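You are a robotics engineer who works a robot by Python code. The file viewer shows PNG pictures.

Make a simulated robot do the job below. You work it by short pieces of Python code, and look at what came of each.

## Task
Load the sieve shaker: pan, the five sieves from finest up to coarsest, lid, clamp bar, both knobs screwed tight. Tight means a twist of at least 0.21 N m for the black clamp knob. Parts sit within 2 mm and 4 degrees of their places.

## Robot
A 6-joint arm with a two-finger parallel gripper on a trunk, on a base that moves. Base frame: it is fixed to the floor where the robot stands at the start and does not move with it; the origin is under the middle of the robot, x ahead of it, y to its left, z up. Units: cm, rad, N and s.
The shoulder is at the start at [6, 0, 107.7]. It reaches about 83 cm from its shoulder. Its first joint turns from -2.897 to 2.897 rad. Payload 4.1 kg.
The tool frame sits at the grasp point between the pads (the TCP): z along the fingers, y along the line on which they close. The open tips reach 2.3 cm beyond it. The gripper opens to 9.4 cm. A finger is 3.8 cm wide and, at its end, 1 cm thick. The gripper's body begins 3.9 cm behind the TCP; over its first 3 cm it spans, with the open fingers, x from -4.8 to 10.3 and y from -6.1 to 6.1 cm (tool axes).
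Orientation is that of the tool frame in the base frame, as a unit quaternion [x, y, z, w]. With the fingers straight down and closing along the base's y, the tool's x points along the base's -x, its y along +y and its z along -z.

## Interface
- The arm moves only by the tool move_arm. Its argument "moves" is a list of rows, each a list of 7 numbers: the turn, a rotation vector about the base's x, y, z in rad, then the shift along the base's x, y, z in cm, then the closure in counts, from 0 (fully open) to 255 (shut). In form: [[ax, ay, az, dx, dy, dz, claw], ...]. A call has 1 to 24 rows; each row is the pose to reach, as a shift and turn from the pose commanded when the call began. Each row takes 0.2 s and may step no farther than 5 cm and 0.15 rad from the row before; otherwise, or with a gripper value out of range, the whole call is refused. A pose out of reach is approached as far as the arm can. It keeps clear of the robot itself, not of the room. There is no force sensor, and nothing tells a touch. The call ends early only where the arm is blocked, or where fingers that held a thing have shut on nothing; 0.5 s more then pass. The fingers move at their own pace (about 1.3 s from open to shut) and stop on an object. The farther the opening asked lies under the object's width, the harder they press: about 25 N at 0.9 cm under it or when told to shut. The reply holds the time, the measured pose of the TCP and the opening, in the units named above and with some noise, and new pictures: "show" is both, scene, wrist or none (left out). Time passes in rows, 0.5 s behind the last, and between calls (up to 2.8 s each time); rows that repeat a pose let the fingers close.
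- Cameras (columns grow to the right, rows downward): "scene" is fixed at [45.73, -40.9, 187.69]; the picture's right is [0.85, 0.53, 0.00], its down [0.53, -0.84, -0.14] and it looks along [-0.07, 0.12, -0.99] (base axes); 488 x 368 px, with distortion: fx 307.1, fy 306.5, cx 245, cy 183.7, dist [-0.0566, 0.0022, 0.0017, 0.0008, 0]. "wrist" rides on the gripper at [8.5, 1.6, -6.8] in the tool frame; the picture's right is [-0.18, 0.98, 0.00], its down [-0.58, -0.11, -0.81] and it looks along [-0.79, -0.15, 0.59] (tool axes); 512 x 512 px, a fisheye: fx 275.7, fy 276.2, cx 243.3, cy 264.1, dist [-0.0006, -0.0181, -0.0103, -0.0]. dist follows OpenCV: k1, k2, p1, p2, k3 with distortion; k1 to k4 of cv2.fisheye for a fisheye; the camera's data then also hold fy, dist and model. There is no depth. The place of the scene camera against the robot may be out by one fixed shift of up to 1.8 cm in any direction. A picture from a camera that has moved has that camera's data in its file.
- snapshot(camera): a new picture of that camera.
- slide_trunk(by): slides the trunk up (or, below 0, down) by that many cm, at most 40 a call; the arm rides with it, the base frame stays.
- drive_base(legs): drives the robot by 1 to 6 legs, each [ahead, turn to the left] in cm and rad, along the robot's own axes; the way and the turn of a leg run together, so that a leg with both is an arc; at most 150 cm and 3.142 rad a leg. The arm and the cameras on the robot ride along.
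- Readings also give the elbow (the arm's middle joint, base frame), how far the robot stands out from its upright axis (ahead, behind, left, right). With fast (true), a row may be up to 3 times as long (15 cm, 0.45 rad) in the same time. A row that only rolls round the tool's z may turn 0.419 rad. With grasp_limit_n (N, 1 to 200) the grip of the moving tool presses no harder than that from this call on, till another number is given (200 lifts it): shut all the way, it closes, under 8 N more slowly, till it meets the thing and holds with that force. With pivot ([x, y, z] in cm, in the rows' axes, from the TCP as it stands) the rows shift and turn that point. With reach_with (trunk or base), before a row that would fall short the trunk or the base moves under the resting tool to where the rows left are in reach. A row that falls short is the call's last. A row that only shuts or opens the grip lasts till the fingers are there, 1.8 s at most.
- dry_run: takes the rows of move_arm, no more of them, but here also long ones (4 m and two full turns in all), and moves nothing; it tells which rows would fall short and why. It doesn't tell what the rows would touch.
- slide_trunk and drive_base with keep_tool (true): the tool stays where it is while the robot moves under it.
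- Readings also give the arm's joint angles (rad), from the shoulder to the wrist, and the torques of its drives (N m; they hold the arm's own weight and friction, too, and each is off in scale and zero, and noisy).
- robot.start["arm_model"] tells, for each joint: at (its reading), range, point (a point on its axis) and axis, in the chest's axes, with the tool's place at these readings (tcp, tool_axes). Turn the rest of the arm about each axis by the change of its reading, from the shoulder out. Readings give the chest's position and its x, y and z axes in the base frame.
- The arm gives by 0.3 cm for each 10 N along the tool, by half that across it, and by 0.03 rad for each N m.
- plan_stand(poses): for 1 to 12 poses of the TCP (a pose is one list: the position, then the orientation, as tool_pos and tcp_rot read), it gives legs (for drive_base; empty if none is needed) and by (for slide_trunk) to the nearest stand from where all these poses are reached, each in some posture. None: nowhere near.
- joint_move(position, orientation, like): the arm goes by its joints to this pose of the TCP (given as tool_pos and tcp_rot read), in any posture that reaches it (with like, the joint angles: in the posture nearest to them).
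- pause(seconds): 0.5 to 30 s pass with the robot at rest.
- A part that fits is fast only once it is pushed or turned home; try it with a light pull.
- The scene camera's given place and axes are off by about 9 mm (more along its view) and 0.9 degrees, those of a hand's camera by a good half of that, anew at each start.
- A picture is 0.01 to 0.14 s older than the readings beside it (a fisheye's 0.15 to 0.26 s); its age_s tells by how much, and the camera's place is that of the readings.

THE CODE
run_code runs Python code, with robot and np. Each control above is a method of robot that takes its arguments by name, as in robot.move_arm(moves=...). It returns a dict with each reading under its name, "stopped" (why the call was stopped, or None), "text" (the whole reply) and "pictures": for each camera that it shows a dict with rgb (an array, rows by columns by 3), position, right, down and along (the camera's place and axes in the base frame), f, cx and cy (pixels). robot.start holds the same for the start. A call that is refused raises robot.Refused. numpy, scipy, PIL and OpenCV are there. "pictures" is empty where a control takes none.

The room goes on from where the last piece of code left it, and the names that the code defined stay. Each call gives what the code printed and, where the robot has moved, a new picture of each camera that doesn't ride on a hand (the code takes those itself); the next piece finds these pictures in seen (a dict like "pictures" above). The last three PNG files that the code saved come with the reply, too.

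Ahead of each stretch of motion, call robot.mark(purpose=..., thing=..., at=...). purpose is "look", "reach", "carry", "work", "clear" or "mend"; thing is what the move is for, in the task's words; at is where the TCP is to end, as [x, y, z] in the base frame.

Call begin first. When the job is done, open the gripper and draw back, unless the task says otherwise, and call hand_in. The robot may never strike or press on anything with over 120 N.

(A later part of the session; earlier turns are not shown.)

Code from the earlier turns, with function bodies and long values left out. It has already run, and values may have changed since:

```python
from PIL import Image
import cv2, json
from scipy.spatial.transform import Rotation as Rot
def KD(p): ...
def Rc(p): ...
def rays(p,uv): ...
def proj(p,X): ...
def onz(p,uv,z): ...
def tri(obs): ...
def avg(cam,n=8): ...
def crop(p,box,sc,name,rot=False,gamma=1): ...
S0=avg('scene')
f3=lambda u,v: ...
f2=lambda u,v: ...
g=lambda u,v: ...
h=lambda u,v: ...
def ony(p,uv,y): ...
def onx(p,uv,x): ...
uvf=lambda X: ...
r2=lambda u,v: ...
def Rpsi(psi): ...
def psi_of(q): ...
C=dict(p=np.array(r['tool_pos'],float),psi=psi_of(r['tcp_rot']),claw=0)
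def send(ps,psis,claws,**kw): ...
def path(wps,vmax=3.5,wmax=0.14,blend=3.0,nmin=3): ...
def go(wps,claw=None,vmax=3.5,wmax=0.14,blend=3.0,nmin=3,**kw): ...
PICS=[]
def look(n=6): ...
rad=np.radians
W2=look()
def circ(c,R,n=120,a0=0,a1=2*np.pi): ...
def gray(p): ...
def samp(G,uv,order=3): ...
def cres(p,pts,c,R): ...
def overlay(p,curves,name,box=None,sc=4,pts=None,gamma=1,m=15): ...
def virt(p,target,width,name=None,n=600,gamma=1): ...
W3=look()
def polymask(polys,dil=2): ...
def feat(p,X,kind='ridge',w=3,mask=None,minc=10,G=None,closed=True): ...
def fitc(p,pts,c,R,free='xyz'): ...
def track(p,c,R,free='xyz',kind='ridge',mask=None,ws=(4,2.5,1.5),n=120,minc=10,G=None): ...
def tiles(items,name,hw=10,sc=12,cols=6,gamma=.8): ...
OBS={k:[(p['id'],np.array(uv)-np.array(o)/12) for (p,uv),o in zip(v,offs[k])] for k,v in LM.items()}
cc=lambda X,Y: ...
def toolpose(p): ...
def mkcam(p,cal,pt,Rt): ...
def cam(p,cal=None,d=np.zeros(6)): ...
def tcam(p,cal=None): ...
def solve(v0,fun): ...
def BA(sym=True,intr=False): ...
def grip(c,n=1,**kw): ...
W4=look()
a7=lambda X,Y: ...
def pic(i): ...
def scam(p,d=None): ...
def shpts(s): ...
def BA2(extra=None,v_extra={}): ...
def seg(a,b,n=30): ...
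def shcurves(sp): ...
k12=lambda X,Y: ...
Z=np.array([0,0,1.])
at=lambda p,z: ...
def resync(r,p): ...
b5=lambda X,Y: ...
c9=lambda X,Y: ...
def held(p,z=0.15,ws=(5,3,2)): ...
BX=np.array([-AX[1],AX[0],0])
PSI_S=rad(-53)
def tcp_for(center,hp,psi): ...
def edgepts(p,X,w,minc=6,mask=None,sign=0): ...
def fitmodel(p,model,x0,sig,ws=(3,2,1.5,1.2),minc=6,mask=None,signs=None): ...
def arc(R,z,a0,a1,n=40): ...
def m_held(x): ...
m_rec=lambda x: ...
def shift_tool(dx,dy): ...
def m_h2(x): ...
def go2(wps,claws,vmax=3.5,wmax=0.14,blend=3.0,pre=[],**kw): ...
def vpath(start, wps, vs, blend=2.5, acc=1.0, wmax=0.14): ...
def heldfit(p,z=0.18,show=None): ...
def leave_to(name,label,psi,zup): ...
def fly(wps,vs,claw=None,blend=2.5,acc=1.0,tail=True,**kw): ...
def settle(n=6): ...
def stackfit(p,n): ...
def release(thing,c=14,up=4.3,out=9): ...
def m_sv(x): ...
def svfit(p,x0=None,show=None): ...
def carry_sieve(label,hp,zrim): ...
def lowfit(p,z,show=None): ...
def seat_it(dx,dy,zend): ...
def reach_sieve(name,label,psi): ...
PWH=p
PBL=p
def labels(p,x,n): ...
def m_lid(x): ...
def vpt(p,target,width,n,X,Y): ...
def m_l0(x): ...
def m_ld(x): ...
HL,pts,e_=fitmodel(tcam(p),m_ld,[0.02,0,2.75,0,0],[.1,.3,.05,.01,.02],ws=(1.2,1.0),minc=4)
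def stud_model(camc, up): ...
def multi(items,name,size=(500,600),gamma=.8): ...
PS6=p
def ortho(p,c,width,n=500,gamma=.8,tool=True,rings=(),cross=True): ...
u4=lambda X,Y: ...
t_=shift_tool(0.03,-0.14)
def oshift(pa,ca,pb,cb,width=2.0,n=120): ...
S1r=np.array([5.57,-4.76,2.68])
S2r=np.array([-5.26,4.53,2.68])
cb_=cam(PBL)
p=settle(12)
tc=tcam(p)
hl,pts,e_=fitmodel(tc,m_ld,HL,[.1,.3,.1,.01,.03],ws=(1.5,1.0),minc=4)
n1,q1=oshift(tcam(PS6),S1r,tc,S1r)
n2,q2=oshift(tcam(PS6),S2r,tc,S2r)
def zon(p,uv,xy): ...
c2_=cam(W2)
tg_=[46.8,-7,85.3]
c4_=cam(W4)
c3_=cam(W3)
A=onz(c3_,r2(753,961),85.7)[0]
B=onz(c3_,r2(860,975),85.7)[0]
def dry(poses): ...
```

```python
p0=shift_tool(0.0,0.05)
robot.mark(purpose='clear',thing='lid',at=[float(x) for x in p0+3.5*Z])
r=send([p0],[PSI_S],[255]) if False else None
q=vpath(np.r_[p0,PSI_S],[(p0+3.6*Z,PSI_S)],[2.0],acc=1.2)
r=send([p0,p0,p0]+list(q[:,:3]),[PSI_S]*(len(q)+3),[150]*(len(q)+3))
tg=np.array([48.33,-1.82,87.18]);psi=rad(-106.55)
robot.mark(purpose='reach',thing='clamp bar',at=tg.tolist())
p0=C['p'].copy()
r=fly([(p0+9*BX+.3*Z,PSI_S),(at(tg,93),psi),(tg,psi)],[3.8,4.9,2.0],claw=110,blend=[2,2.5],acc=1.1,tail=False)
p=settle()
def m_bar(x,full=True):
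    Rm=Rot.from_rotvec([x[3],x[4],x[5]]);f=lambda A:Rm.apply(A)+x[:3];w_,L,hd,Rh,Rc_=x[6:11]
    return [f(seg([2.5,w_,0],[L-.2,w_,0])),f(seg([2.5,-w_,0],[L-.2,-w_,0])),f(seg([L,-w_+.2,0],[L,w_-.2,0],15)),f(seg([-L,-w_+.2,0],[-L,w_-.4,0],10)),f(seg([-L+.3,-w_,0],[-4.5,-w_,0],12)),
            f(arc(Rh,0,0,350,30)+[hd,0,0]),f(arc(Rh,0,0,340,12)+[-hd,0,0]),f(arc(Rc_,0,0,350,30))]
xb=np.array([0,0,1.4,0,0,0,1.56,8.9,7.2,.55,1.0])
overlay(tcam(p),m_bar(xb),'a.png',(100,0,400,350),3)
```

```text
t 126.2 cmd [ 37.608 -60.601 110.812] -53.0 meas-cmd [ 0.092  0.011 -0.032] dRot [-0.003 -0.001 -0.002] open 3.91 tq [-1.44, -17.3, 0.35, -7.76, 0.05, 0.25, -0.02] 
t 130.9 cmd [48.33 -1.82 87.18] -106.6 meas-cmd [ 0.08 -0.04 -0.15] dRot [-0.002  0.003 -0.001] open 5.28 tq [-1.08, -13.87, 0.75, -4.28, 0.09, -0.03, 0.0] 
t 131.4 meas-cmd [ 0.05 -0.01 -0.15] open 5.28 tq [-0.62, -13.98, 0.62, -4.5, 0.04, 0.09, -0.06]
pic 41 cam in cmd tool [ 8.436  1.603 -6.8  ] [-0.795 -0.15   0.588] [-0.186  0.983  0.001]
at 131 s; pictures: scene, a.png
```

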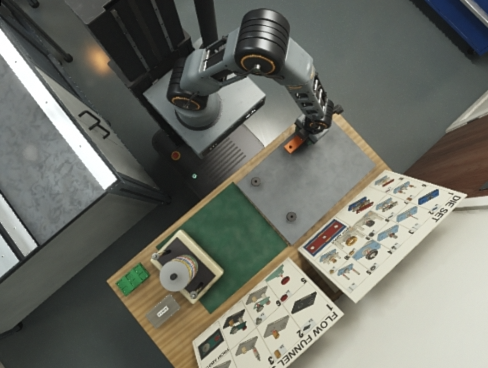

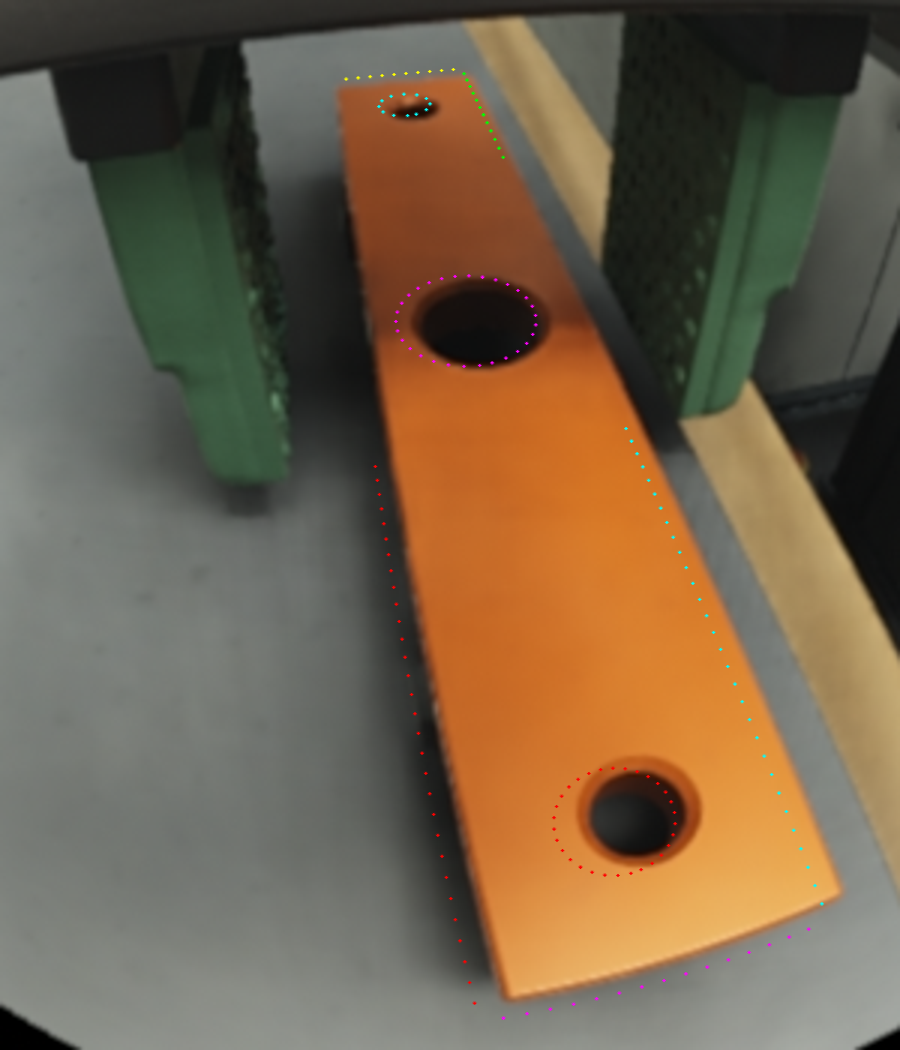

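```python
tc=tcam(p);u3=lambda X,Y:np.array([399-((X+.5)/3-.5),349-((Y+.5)/3-.5)])
for z in (1.3,1.4,1.5):
    Q=onz(tc,[u3(639,810),u3(481,322),u3(412,108),u3(505,1003),u3(843,895),u3(337,88),u3(468,76)],z);print(z,Q[:,:2].round(2).tolist(),np.linalg.norm(Q[0]-Q[2]).round(2))
x,pts,e_=fitmodel(tc,m_bar,[0,-.2,1.4,0,0,-.007,1.56,8.7,7.2,.55,1.0],[.3,.3,.3,.005,.005,.02,.1,.2,.01,.1,.1],ws=(3,2,1.2),minc=5);print(x,e_);XB=x.copy()
overlay(tc,m_bar(x),'a.png',(100,0,400,350),3)
```

```text
1.3 [[7.18, -0.22], [0.25, -0.18], [-6.77, -0.12], [8.76, 1.32], [8.71, -1.74], [-8.18, 1.39], [-8.2, -1.59]] 13.95
1.4 [[7.16, -0.24], [0.14, -0.2], [-6.98, -0.15], [8.75, 1.31], [8.71, -1.78], [-8.41, 1.39], [-8.42, -1.63]] 14.13
1.5 [[7.13, -0.27], [0.02, -0.22], [-7.18, -0.17], [8.75, 1.31], [8.71, -1.83], [-8.63, 1.38], [-8.65, -1.67]] 14.32
[-0.057 -0.214  1.517 -0.004  0.004 -0.004  1.592  8.746  7.2    0.565  0.997] 0.19
at 131 s; pictures: a.png
```

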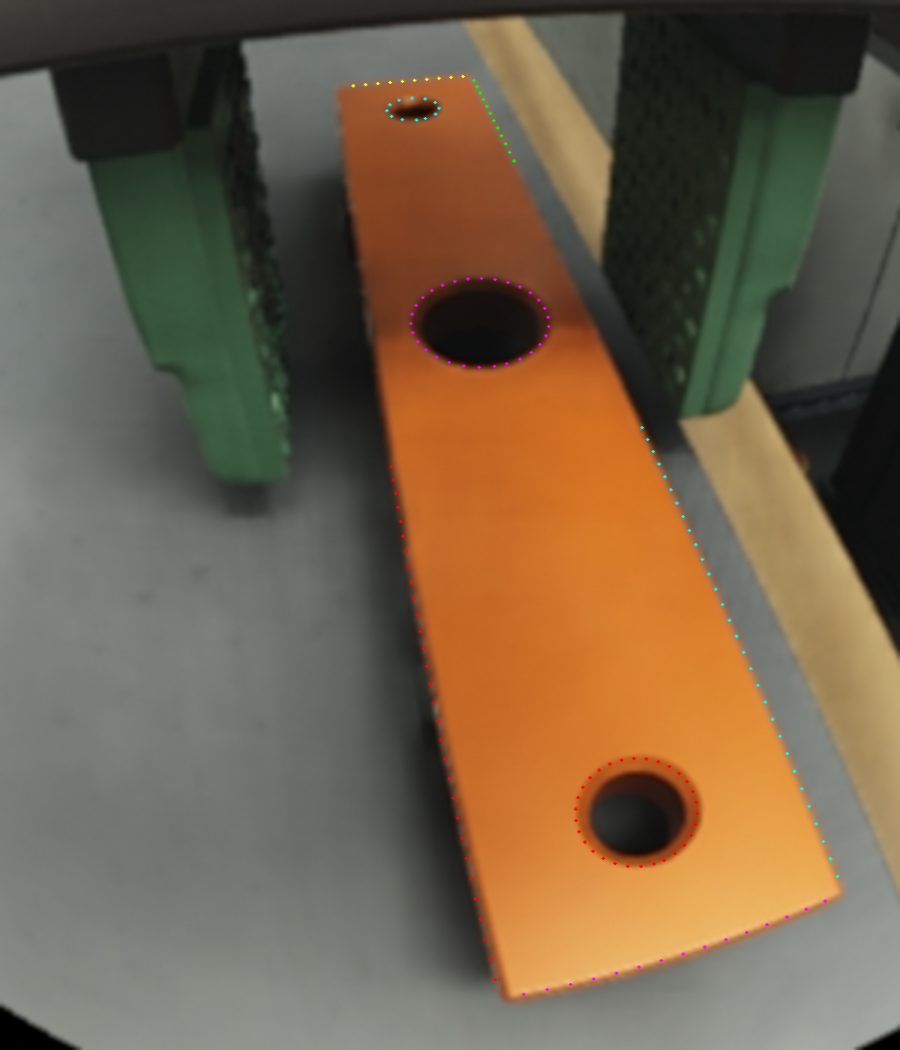

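```python
t_=shift_tool(-0.03,-0.2)-0.05*Z;ps=C['psi']+0.004
r=send([t_,t_],[ps,ps],[140,255],grasp_limit_n=18)
p=settle()
def barfit(p,x0,show=None):
    x,pts,e_=fitmodel(tcam(p),m_bar,x0,[.3,.3,.3,.005,.01,.02]+[.001]*5,ws=(2.5,1.5,1.2),minc=5);print('bar in hand',x[:6],e_)
    if show: overlay(tcam(p),m_bar(x),show,(0,0,512,512),2)
    return x
x0=XB.copy();x0[:6]=[-0.03,0,1.47,0,0,0];HB=barfit(p,x0,'a.png')
```

```text
t 133.1 cmd [48.13  -1.792 87.13 ] -106.3 meas-cmd [ 0.11   0.012 -0.09 ] dRot [-0.002  0.003  0.001] open 3.2 tq [-0.82, -13.7, 0.73, -4.52, 0.14, 0.01, -0.07] 
t 133.6 meas-cmd [ 0.11   0.012 -0.09 ] open 3.2 tq [-0.64, -13.61, 0.53, -4.26, 0.1, 0.03, -0.16]
pic 42 cam in cmd tool [ 8.523  1.558 -6.7  ] [-0.795 -0.148  0.588] [-0.181  0.983  0.001]
bar in hand [-0.024  0.024  1.408 -0.006  0.001 -0.001] 0.18
at 134 s; pictures: scene, a.png
```

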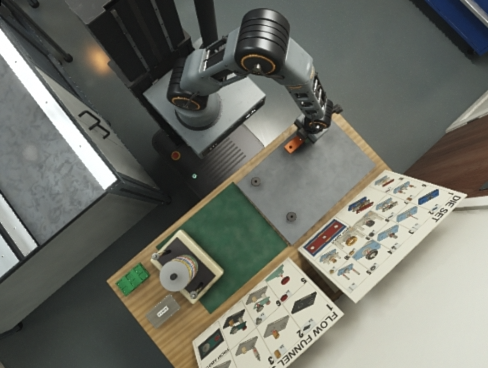

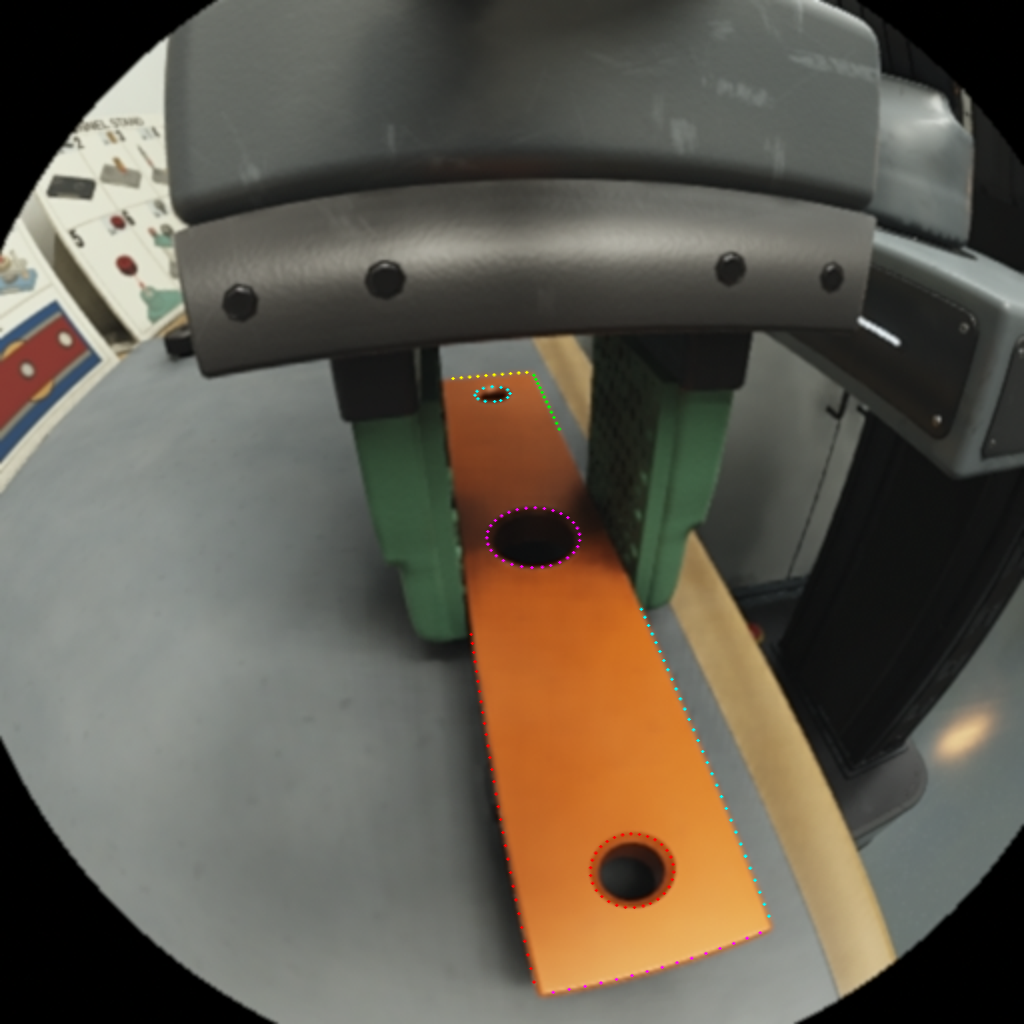

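```python
PSI_B=rad(-12.45);MID=np.array([37.57,-60.58,0])
t_=tcp_for(MID,HB[:3],PSI_B)
robot.mark(purpose='carry',thing='clamp bar',at=[float(x) for x in at(t_,106.8)])
r=fly([(at(C['p'],92.5),C['psi']),(at(t_+10*BX,111.6),PSI_B-0.05),(at(t_+1.5*BX,111.2),PSI_B),(at(t_,110.3),PSI_B)],[2.6,4.4,2.8,1.4],blend=[2.4,2.5,1.2],acc=1.0,tail=False)
p=settle(12);PB1=p
hb=barfit(p,HB,'a.png');tc=tcam(p)
zt=C['p'][2]-0.1-107.15
Image.fromarray(np.hstack([ortho(tc,[7.18,0.02,zt],2.4,600,rings=(.23,.32)),ortho(tc,[0,0.02,zt+2.7],11,600,rings=(3.96,))])).save('b.png')
```

```text
t 138.7 cmd [ 37.542 -60.598 110.3  ] -12.4 meas-cmd [-0.042 -0.062 -0.21 ] dRot [-0.    -0.004 -0.005] open 3.2 tq [-0.51, -18.51, 0.71, -7.6, 0.0, -0.01, -0.03] 
t 139.2 meas-cmd [-0.012 -0.032 -0.19 ] open 3.2 tq [-0.96, -17.93, 0.58, -7.86, 0.01, 0.11, -0.04]
pic 43 cam in cmd tool [ 8.728  1.584 -6.78 ] [-0.794 -0.153  0.588] [-0.19   0.982 -0.001]
bar in hand [-0.012  0.025  1.416 -0.013  0.001 -0.002] 0.27
at 139 s; pictures: scene, a.png, b.png
```

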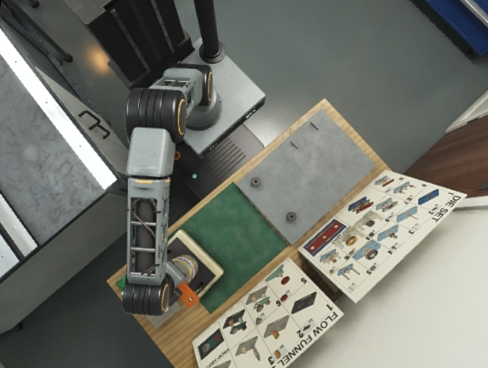

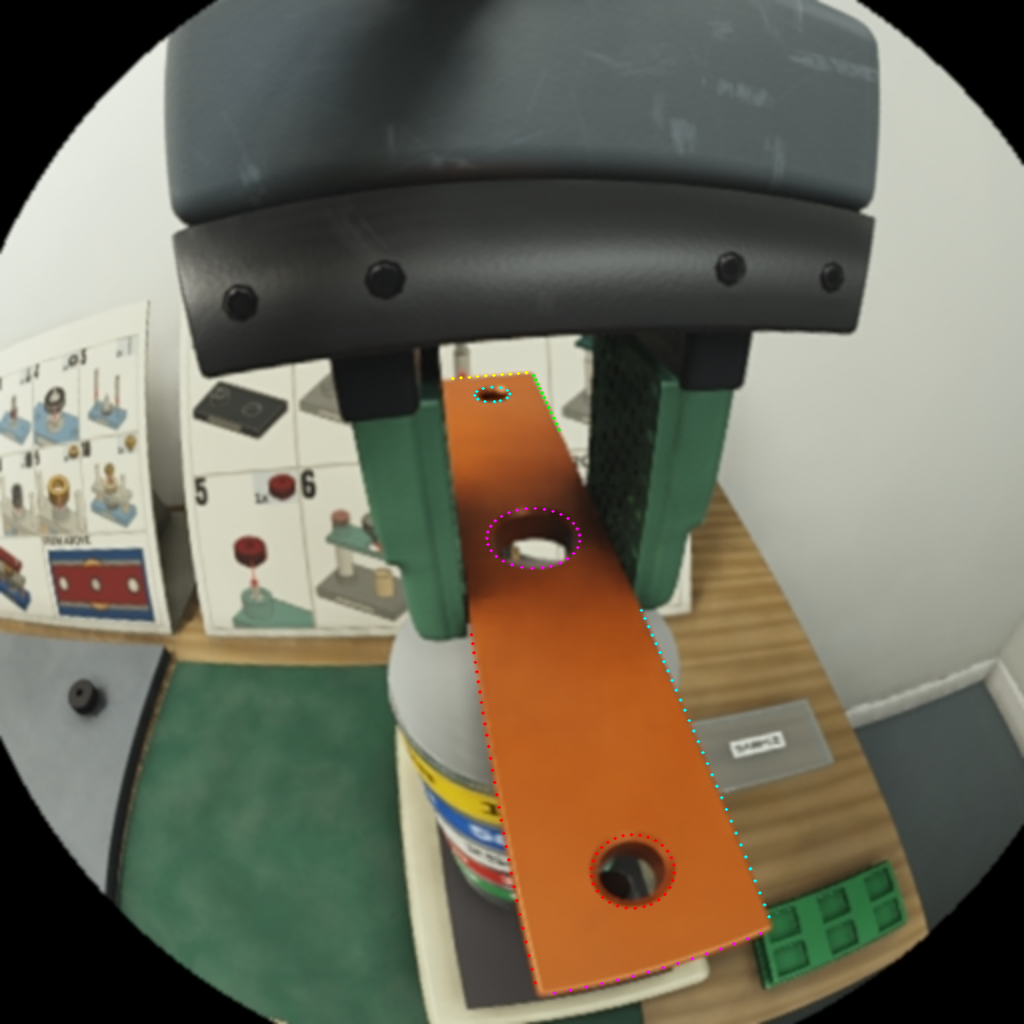

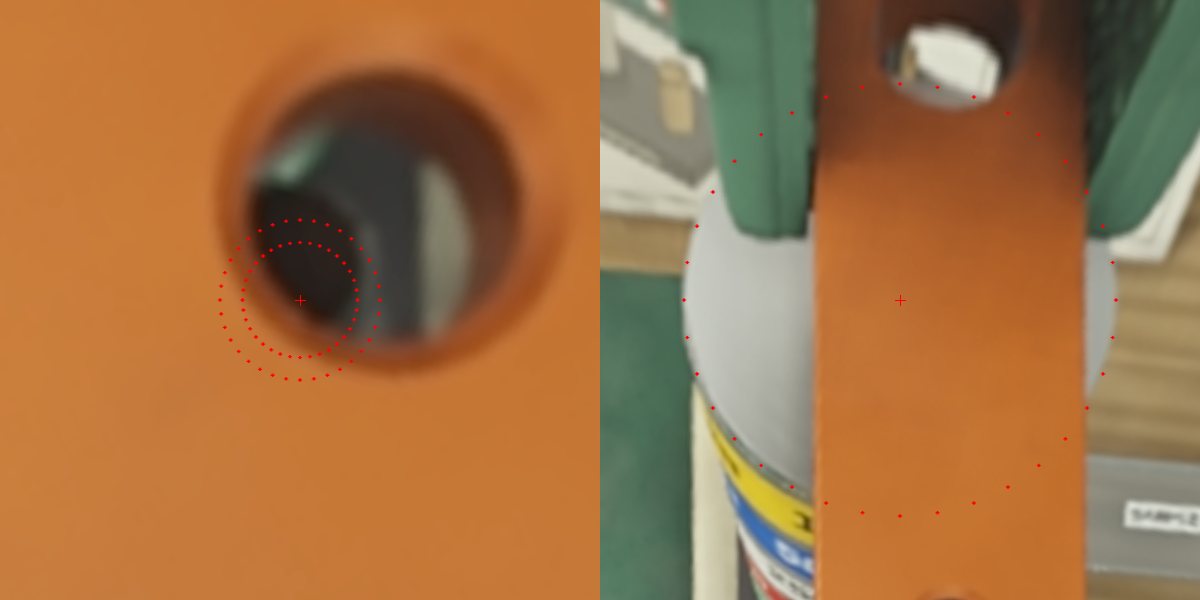

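```python
t_=shift_tool(-0.15,0.04);ps=C['psi']+0.002
r=fly([(at(t_,109.9),ps),(at(t_,108.6),ps)],[0.4,0.35],blend=.2,acc=.3,tail=False)
p=settle(8);hb=barfit(p,HB);crop(p,(100,0,400,350),3,'a.png',True,.8)
```

```text
t 140.6 cmd [ 37.697 -60.592 108.6  ] -12.3 meas-cmd [ 0.033  0.112 -0.06 ] dRot [-0.002 -0.004  0.001] open 3.2 tq [-0.92, -17.93, 0.62, -8.14, 0.08, 0.03, -0.06] 
t 141.1 meas-cmd [ 0.023  0.112 -0.06 ] open 3.2 tq [-0.84, -18.28, 0.68, -8.09, 0.08, 0.01, -0.1]
pic 44 cam in cmd tool [ 8.715  1.484 -6.88 ] [-0.796 -0.147  0.588] [-0.181  0.984  0.001]
bar in hand [-0.027  0.025  1.407 -0.015 -0.004 -0.001] 0.21
at 141 s; pictures: scene, a.png
```

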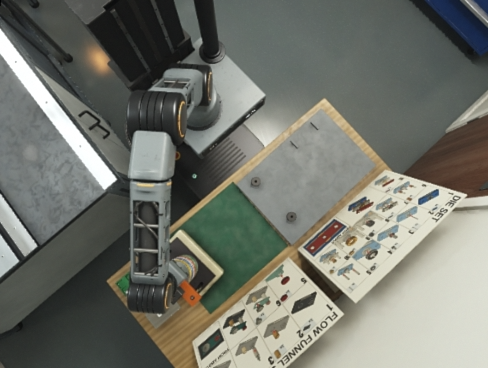

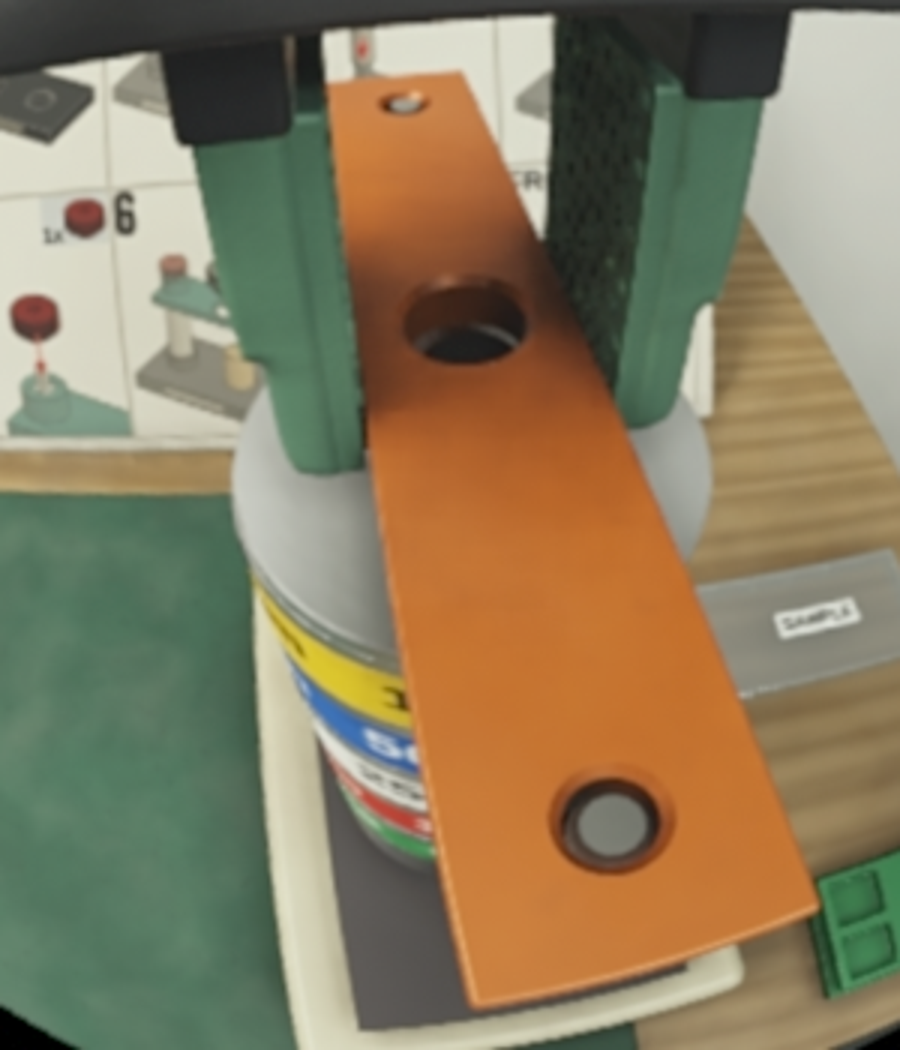

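```python
r=fly([(at(C['p'],106.5),C['psi'])],[0.45],acc=.25,tail=False)
p=settle(12);PB3=p;hb=barfit(p,HB);crop(p,(100,0,400,350),3,'a.png',True,.8)
cw=cam(PWH)
Image.fromarray(np.hstack([virt(c_,[42.3,-25.1,84.6],5,n=500,gamma=.5) for c_ in (cw,cam(W4),cam(PBL))])).save('b.png')
Image.fromarray(np.hstack([virt(c_,[58.6,-29.05,84.6],5,n=500,gamma=.5) for c_ in (cam(PICS[23]),cam(W4),cam(W3))])).save('c.png')
```

```text
t 142.6 cmd [ 37.697 -60.592 106.5  ] -12.3 meas-cmd [-0.067  0.032  0.36 ] dRot [-0.002  0.     0.001] open 3.2 tq [-1.95, -12.22, 0.47, -5.04, 0.43, -0.07, -0.04] 
t 143.1 meas-cmd [-0.067  0.032  0.36 ] open 3.2 tq [-2.09, -12.84, 0.3, -4.68, 0.41, -0.02, -0.08]
pic 45 cam in cmd tool [ 8.671  1.473 -7.21 ] [-0.794 -0.149  0.589] [-0.183  0.983  0.002]
bar in hand [-0.031  0.024  1.413 -0.012 -0.001 -0.001] 0.19
at 143 s; pictures: scene, a.png, b.png, c.png
```

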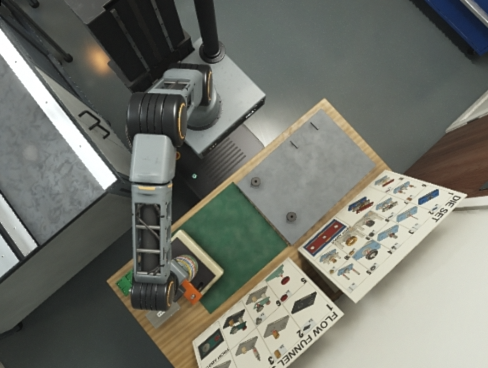

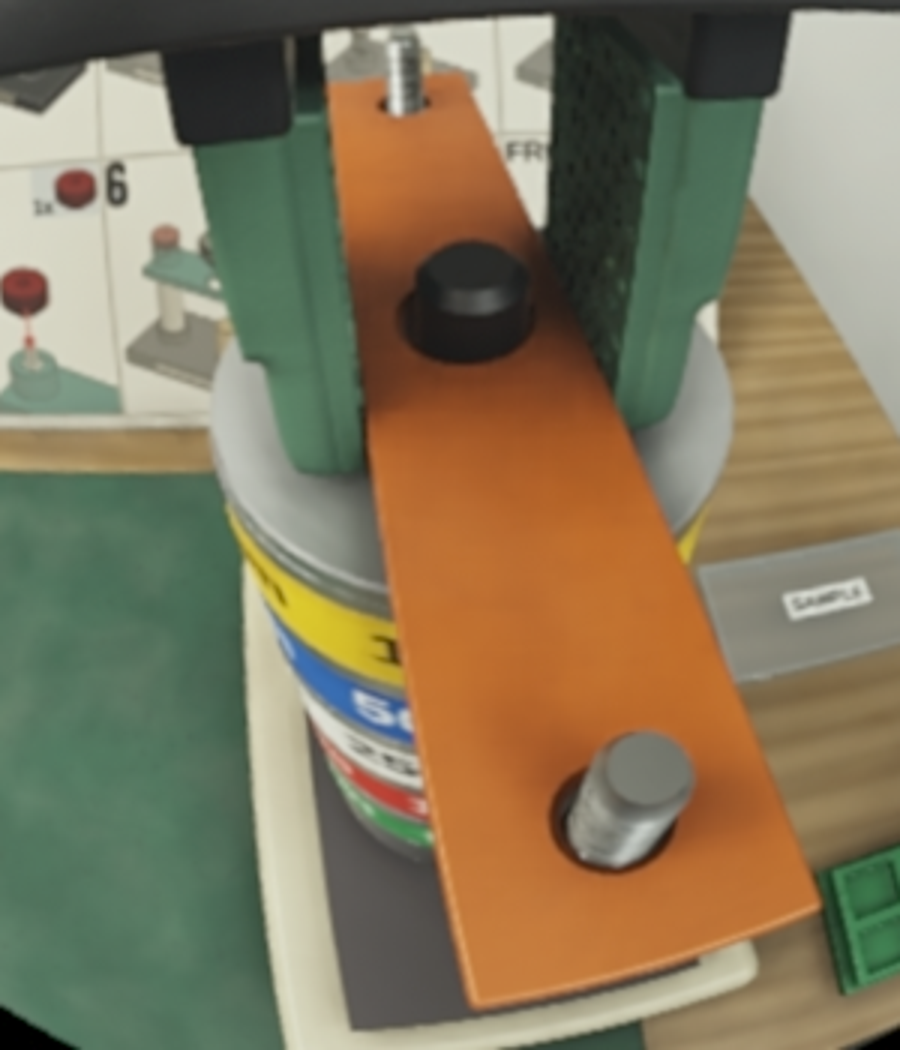

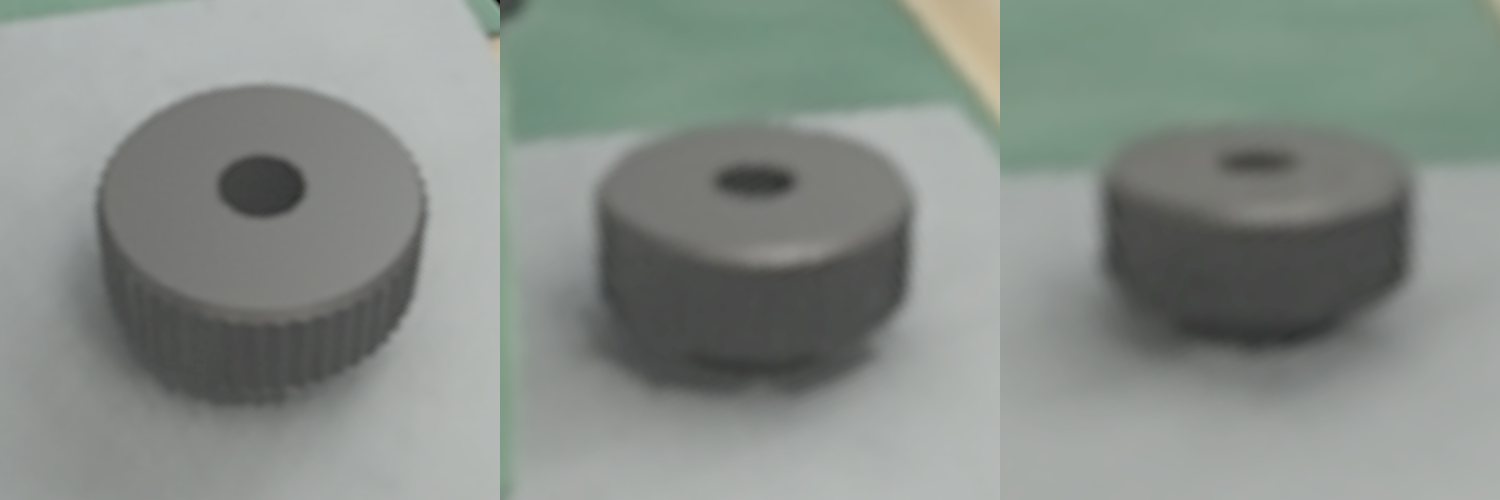

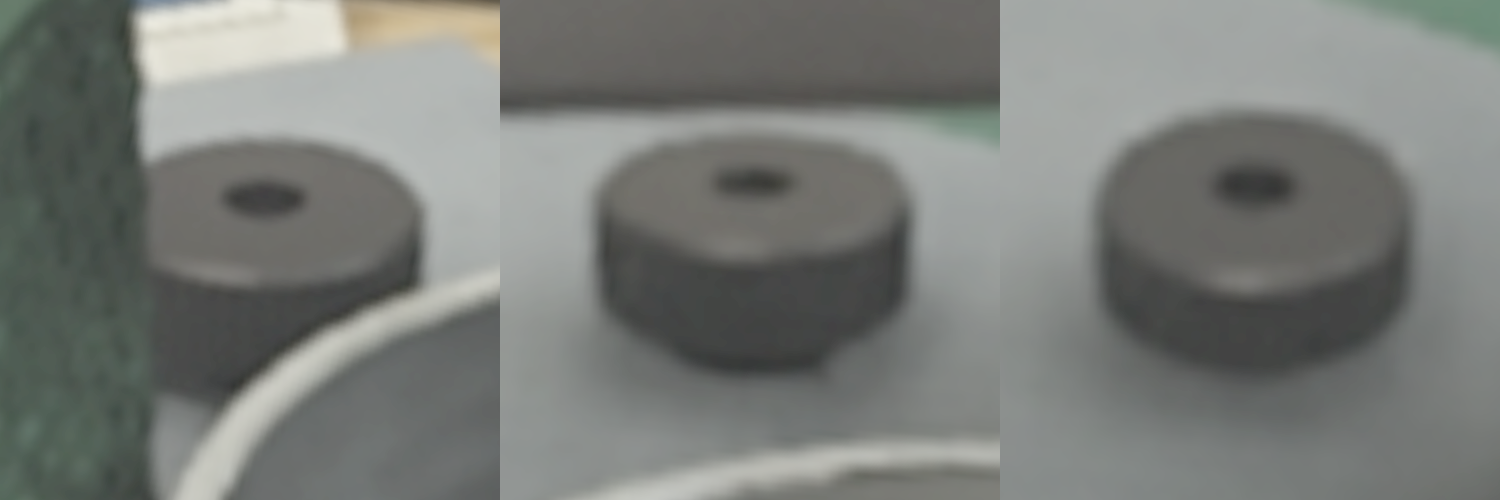

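```python
tc=tcam(PB3)
for z in (-.35,-.25,-.15): print(z,onz(tc,[u3(647,770),u3(403,36)],z))
pt,Rt=toolpose(PB3);pm=(pt+np.array(PB3['read']['tool_pos']))/2
STUD=[pm+Rpsi(C['psi']).apply([s*7.19-0.03,0.02,0]) for s in (1,-1)];print(STUD)
p0=C['p'].copy()
robot.mark(purpose='clear',thing='clamp bar',at=[float(x) for x in p0+4*Z])
q=vpath(np.r_[p0,C['psi']],[(p0+4.2*Z,C['psi'])],[2.0],acc=1.2)
r=send([p0]+list(q[:,:3]),[C['psi']]*(len(q)+1),[115]*(len(q)+1))
K1=np.array([42.2,-25.12,86.35]);psi=rad(45)
robot.mark(purpose='reach',thing='clamp knob',at=K1.tolist())
p0=C['p'].copy()
r=fly([(p0+10*BX,C['psi']+0.15),(at(K1,92),psi),(K1,psi)],[3.6,4.6,2.0],claw=115,blend=[2.5,2.5],acc=1.0,tail=False)
p=settle(10)
def m_kn(x):
    Rm=Rot.from_rotvec([x[3],x[4],0]);f=lambda A:Rm.apply(A)+x[:3]
    return [f(arc(x[5],0,0,345,24)),f(arc(x[6],x[7],120,260,30)),f(arc(x[8],x[9],-60,80,30))]
overlay(tcam(p),m_kn([0,0,.85,0,0,.41,1.5,.12,1.58,1.25]),'a.png',(150,160,340,320),6,gamma=.55)
```

```text
-0.35 [[ 7.266  0.042 -0.35 ]
 [-6.71   0.009 -0.35 ]]
-0.25 [[ 7.238  0.015 -0.25 ]
 [-6.977 -0.018 -0.25 ]]
-0.15 [[ 7.21  -0.012 -0.15 ]
 [-7.243 -0.046 -0.15 ]]
[array([ 30.586, -59.077, 106.901]), array([ 44.634, -62.149, 106.901])]
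t 145.2 cmd [ 37.697 -60.592 110.7  ] -12.3 meas-cmd [ 0.123  0.072 -0.12 ] dRot [-0.002  0.     0.001] open 5.21 tq [-0.69, -16.83, 0.53, -7.75, 0.06, 0.18, -0.02] 
t 149.0 cmd [ 42.2  -25.12  86.35] 45.0 meas-cmd [ 0.01  0.05 -0.16] dRot [ 0.     0.    -0.001] open 5.21 tq [-0.85, -11.35, 0.64, -3.26, 0.04, 0.01, -0.06] 
t 149.5 meas-cmd [ 0.    0.07 -0.19] open 5.21 tq [-0.63, -11.64, 0.51, -3.5, 0.0, 0.09, -0.05]
pic 46 cam in cmd tool [ 8.45   1.591 -6.61 ] [-0.793 -0.15   0.591] [-0.185  0.983  0.001]
at 149 s; pictures: scene, a.png
```

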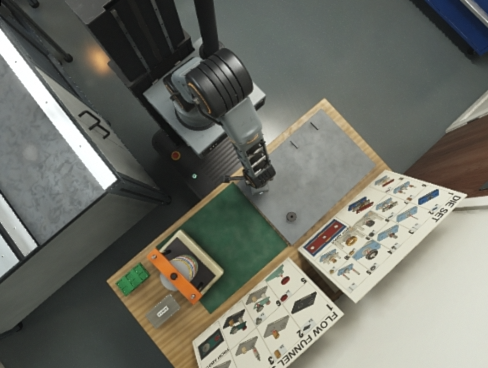

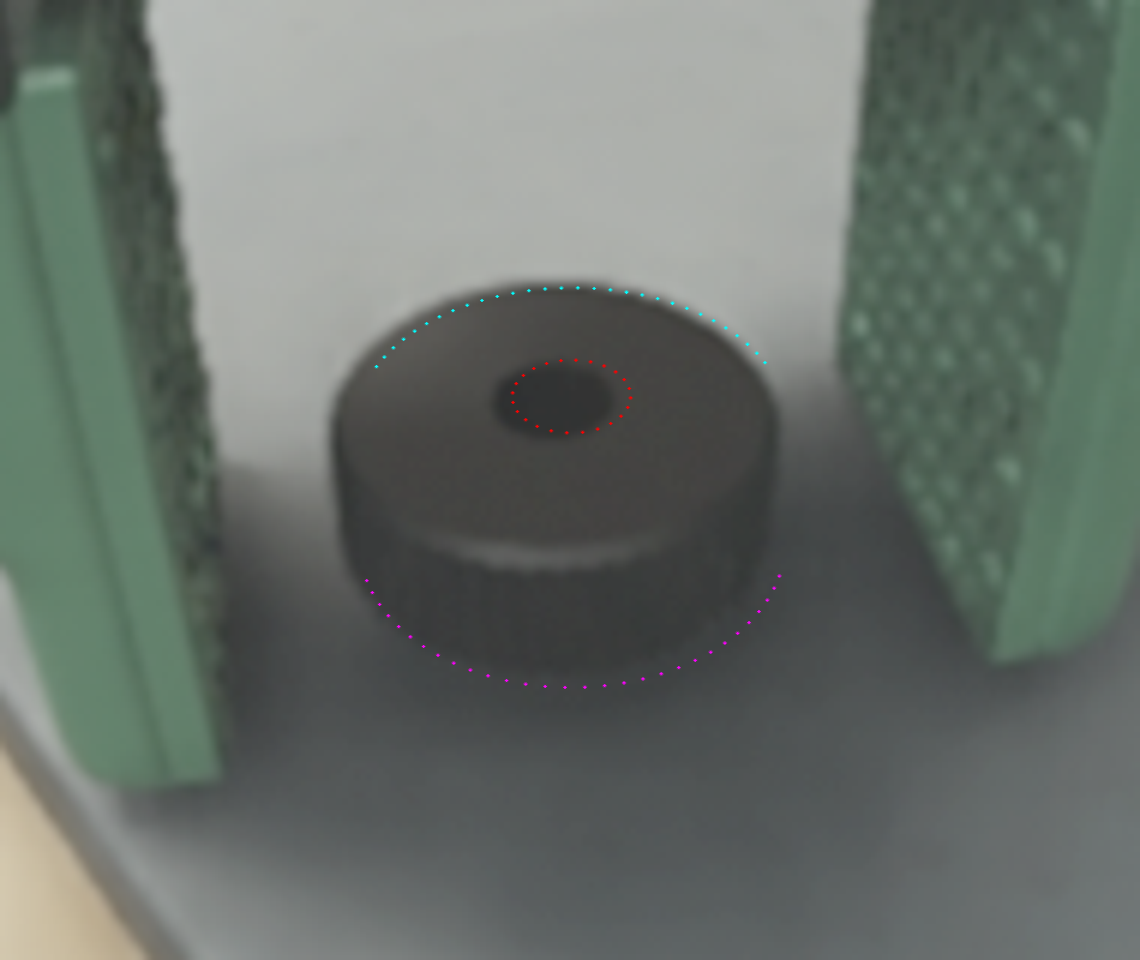

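```python
def lin(p):
    q=dict(p);q['rgb']=255*(p['rgb']/255.)**0.5;q.pop('spl',None);return q
def knobfit(p,x0,sz=.03,show=None,tilt=.003):
    m=lambda x:m_kn(x)[:2]
    x,pts,e_=fitmodel(tcam(lin(p)),m,x0,[.3,.3,sz,tilt,tilt,.02,.03,.03,.001,.001],ws=(3,2,1.2),minc=4);print('knob in tool',x[:8],e_,len(pts))
    if show: overlay(tcam(p),m_kn(x),show,(150,130,340,320),5,gamma=.55)
    return x
xk=knobfit(p,[0,0.11,.85,0,0,.41,1.5,.12,1.58,1.2])
print('k1 world',onz(cam(p),proj(tcam(p),xk[:3]),85.35),onz(cam(PWH),vpt(cam(PWH),[42.3,-25.1,84.6],5,500,262,186),85.35))
t_=shift_tool(xk[0],xk[1])
r=send([t_,t_],[C['psi']]*2,[140,255],grasp_limit_n=14)
p=look(10);x0=xk.copy();x0[:2]=0;HK=knobfit(p,x0)
PSI_K=rad(88)
t_=STUD[0]+[0.03,-0.03,0]
robot.mark(purpose='carry',thing='clamp knob',at=[float(x) for x in at(t_,109)])
r=fly([(at(C['p'],92),C['psi']),(at(t_+10*BX,112.4),PSI_K-0.05),(at(t_+1.5*BX,112.2),PSI_K),(at(t_,111.6),PSI_K)],[2.6,4.4,2.8,1.4],blend=[2.4,2.5,1.0],acc=1.0,tail=False)
print(r['text'])
p=settle(12);hk=knobfit(p,HK);tc=tcam(p)
zt=C['p'][2]-0.12-107.1
overlay(tc,m_kn(hk)+[circ([0,0,zt],.27,16),circ([0,0,zt+1.62],.565,24)],'a.png',(130,100,360,320),5,gamma=.6)
crop(p,(0,0,512,512),2,'b.png',True)
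```

```text
knob in tool [ 0.027  0.136  0.848 -0.001 -0.002  0.418  1.508  0.061] 0.1 54
k1 world [[ 42.114 -25.04   85.35 ]] [[ 42.125 -25.166  85.35 ]]
t 151.3 cmd [ 42.084 -25.043  86.35 ] 45.0 meas-cmd [ 0.186  0.123 -0.18 ] dRot [ 0.     0.    -0.001] open 2.99 tq [-1.06, -11.36, 0.38, -3.24, -0.07, 0.13, -0.05] 
pic 47 cam in cmd tool [ 8.402  1.447 -6.66 ] [-0.792 -0.149  0.592] [-0.184  0.983  0.001]
knob in tool [ 0.047  0.02   0.849  0.    -0.002  0.421  1.508  0.052] 0.1 54
t 155.4 cmd [ 30.616 -59.107 111.6  ] 88.0 meas-cmd [ 0.044 -0.093 -0.04 ] dRot [ 0.007  0.001 -0.002] open 2.99 tq [-0.64, -15.2, 0.41, -7.63, 0.05, -0.01, -0.03] 
t: 155.4
tool_pos: [30.66, -59.2, 111.56]
tcp_rot: [-0.694, 0.72, 0.003, 0.002]
opening: 2.99
joint angles: [0.927, 0.363, 0.0, 1.503, 0.0, 1.279, -2.74]
joint torques: [-0.64, -15.2, 0.41, -7.63, 0.05, -0.01, -0.03]
elbow: [18.64, -27.98, 135.33]
joints allow a turn about the tool's z of: [5.76, -0.175]
trunk travel left (down, up): [-50.7, 8.3]
robot x, y, heading: [8.13, -13.29, -0.282]
stands out: [39.9, 26.2, 26.8, 49.7]
chest position: [7.93, -12.9, 107.73]
chest axes: [[0.9617, -0.2742, 0.0], [0.2742, 0.9617, 0.0], [0.0, 0.0, 1.0]]
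t 155.9 meas-cmd [ 0.044 -0.113 -0.05 ] open 2.99 tq [-0.73, -15.01, 0.49, -7.63, 0.06, 0.09, -0.08]
pic 48 cam in cmd tool [ 8.765  1.621 -6.81 ] [-0.796 -0.147  0.588] [-0.184  0.983 -0.004]
knob in tool [ 0.066  0.025  0.849  0.002 -0.002  0.397  1.522  0.032] 0.1 53
at 156 s; pictures: scene, a.png, b.png
```

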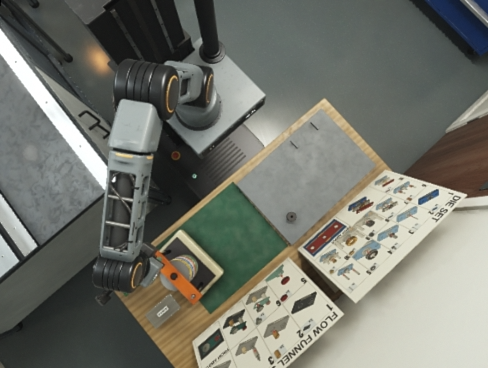

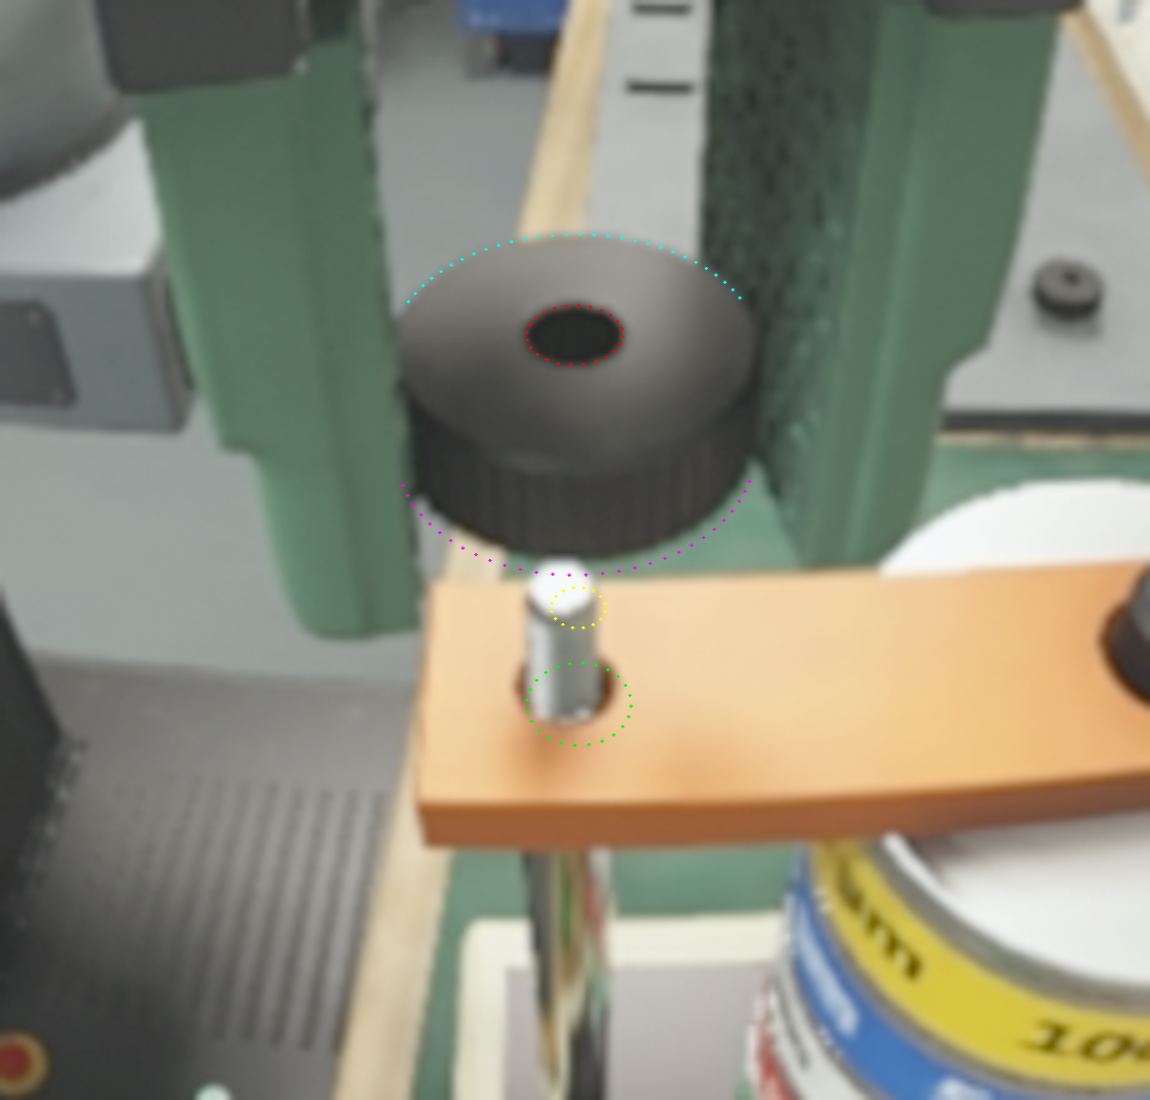

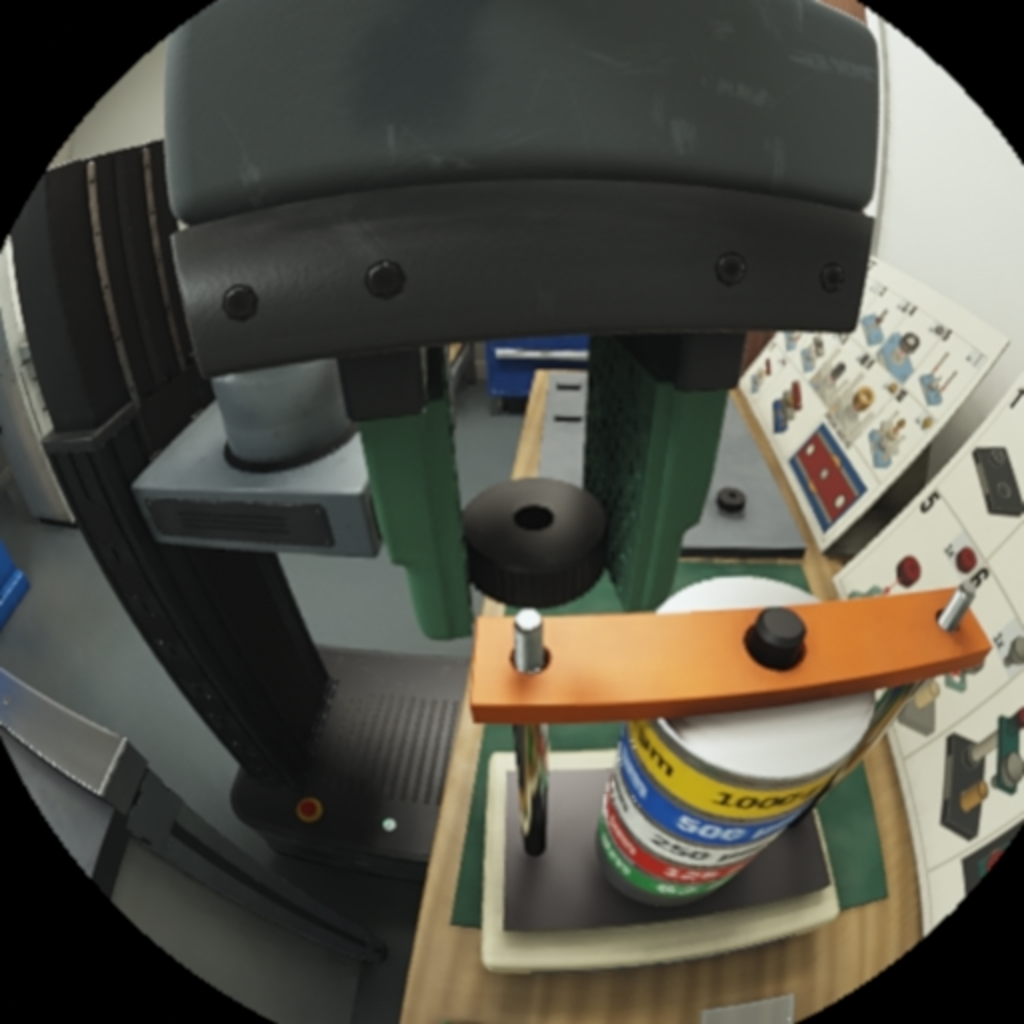

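```python
PK1=p;u5=lambda X,Y:np.array([359-((X+.5)/5-.5),319-((Y+.5)/5-.5)])
for z in (4.3,4.4,4.5):
    Q=onz(tc,[u5(561,586),r2(967,589)],z);print(z,Q[0],np.linalg.norm(Q[0]-Q[1]))
def m_bar2(x):
    # origin at hole 1, +x toward hole 2
    Rm=Rot.from_rotvec([x[3],x[4],0])*Rot.from_rotvec([0,0,x[5]]);f=lambda A:Rm.apply(A)+x[:3];w_=1.6;a,b=-1.55,15.95
    return [f(seg([a+.2,w_,0],[b-.2,w_,0],60)),f(seg([0.8,-w_,0],[6,-w_,0],20)),f(seg([9.5,-w_,0],[b-.5,-w_,0],20)),f(seg([a,-w_+.2,0],[a,w_-.2,0],20)),f(seg([b,0,0],[b,w_-.2,0],12)),f(arc(.565,0,150,210,8)),f(arc(.565,0,-30,40,8)),f(arc(1.0,0,20,190,20)+[7.2,0,0])]
Q=onz(tc,[u5(567,686),r2(951,620)],6.05);yaw=np.arctan2(*(Q[1]-Q[0])[[1,0]]);print(Q,np.linalg.norm(Q[1]-Q[0]))
x,pts,e_=fitmodel(tc,m_bar2,[*Q[0],0,0,yaw],[.3,.3,.3,.003,.003,.02],ws=(3,2,1.2));print(x,e_);XB2=x
overlay(tc,m_bar2(x),'a.png',sc=5,pts=pts)
Image.fromarray(np.hstack([ortho(tc,[x[0],x[1],x[2]-1.62],2,500,rings=(.27,.36)),ortho(tc,x[:3],2,500,rings=(.565,))])).save('b.png')
```

```text
4.3 [-0.242  0.126  4.3  ] 14.163993859934903
4.4 [-0.329  0.112  4.4  ] 14.298889042500365
4.5 [-0.416  0.098  4.5  ] 14.433784225065825
[[ -0.291   0.075   6.05 ]
 [  2.273 -14.289   6.05 ]] 14.590857227950249
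[-0.351  0.075  6.071 -0.001  0.007 -1.391] 0.19
at 156 s; pictures: a.png, b.png
```

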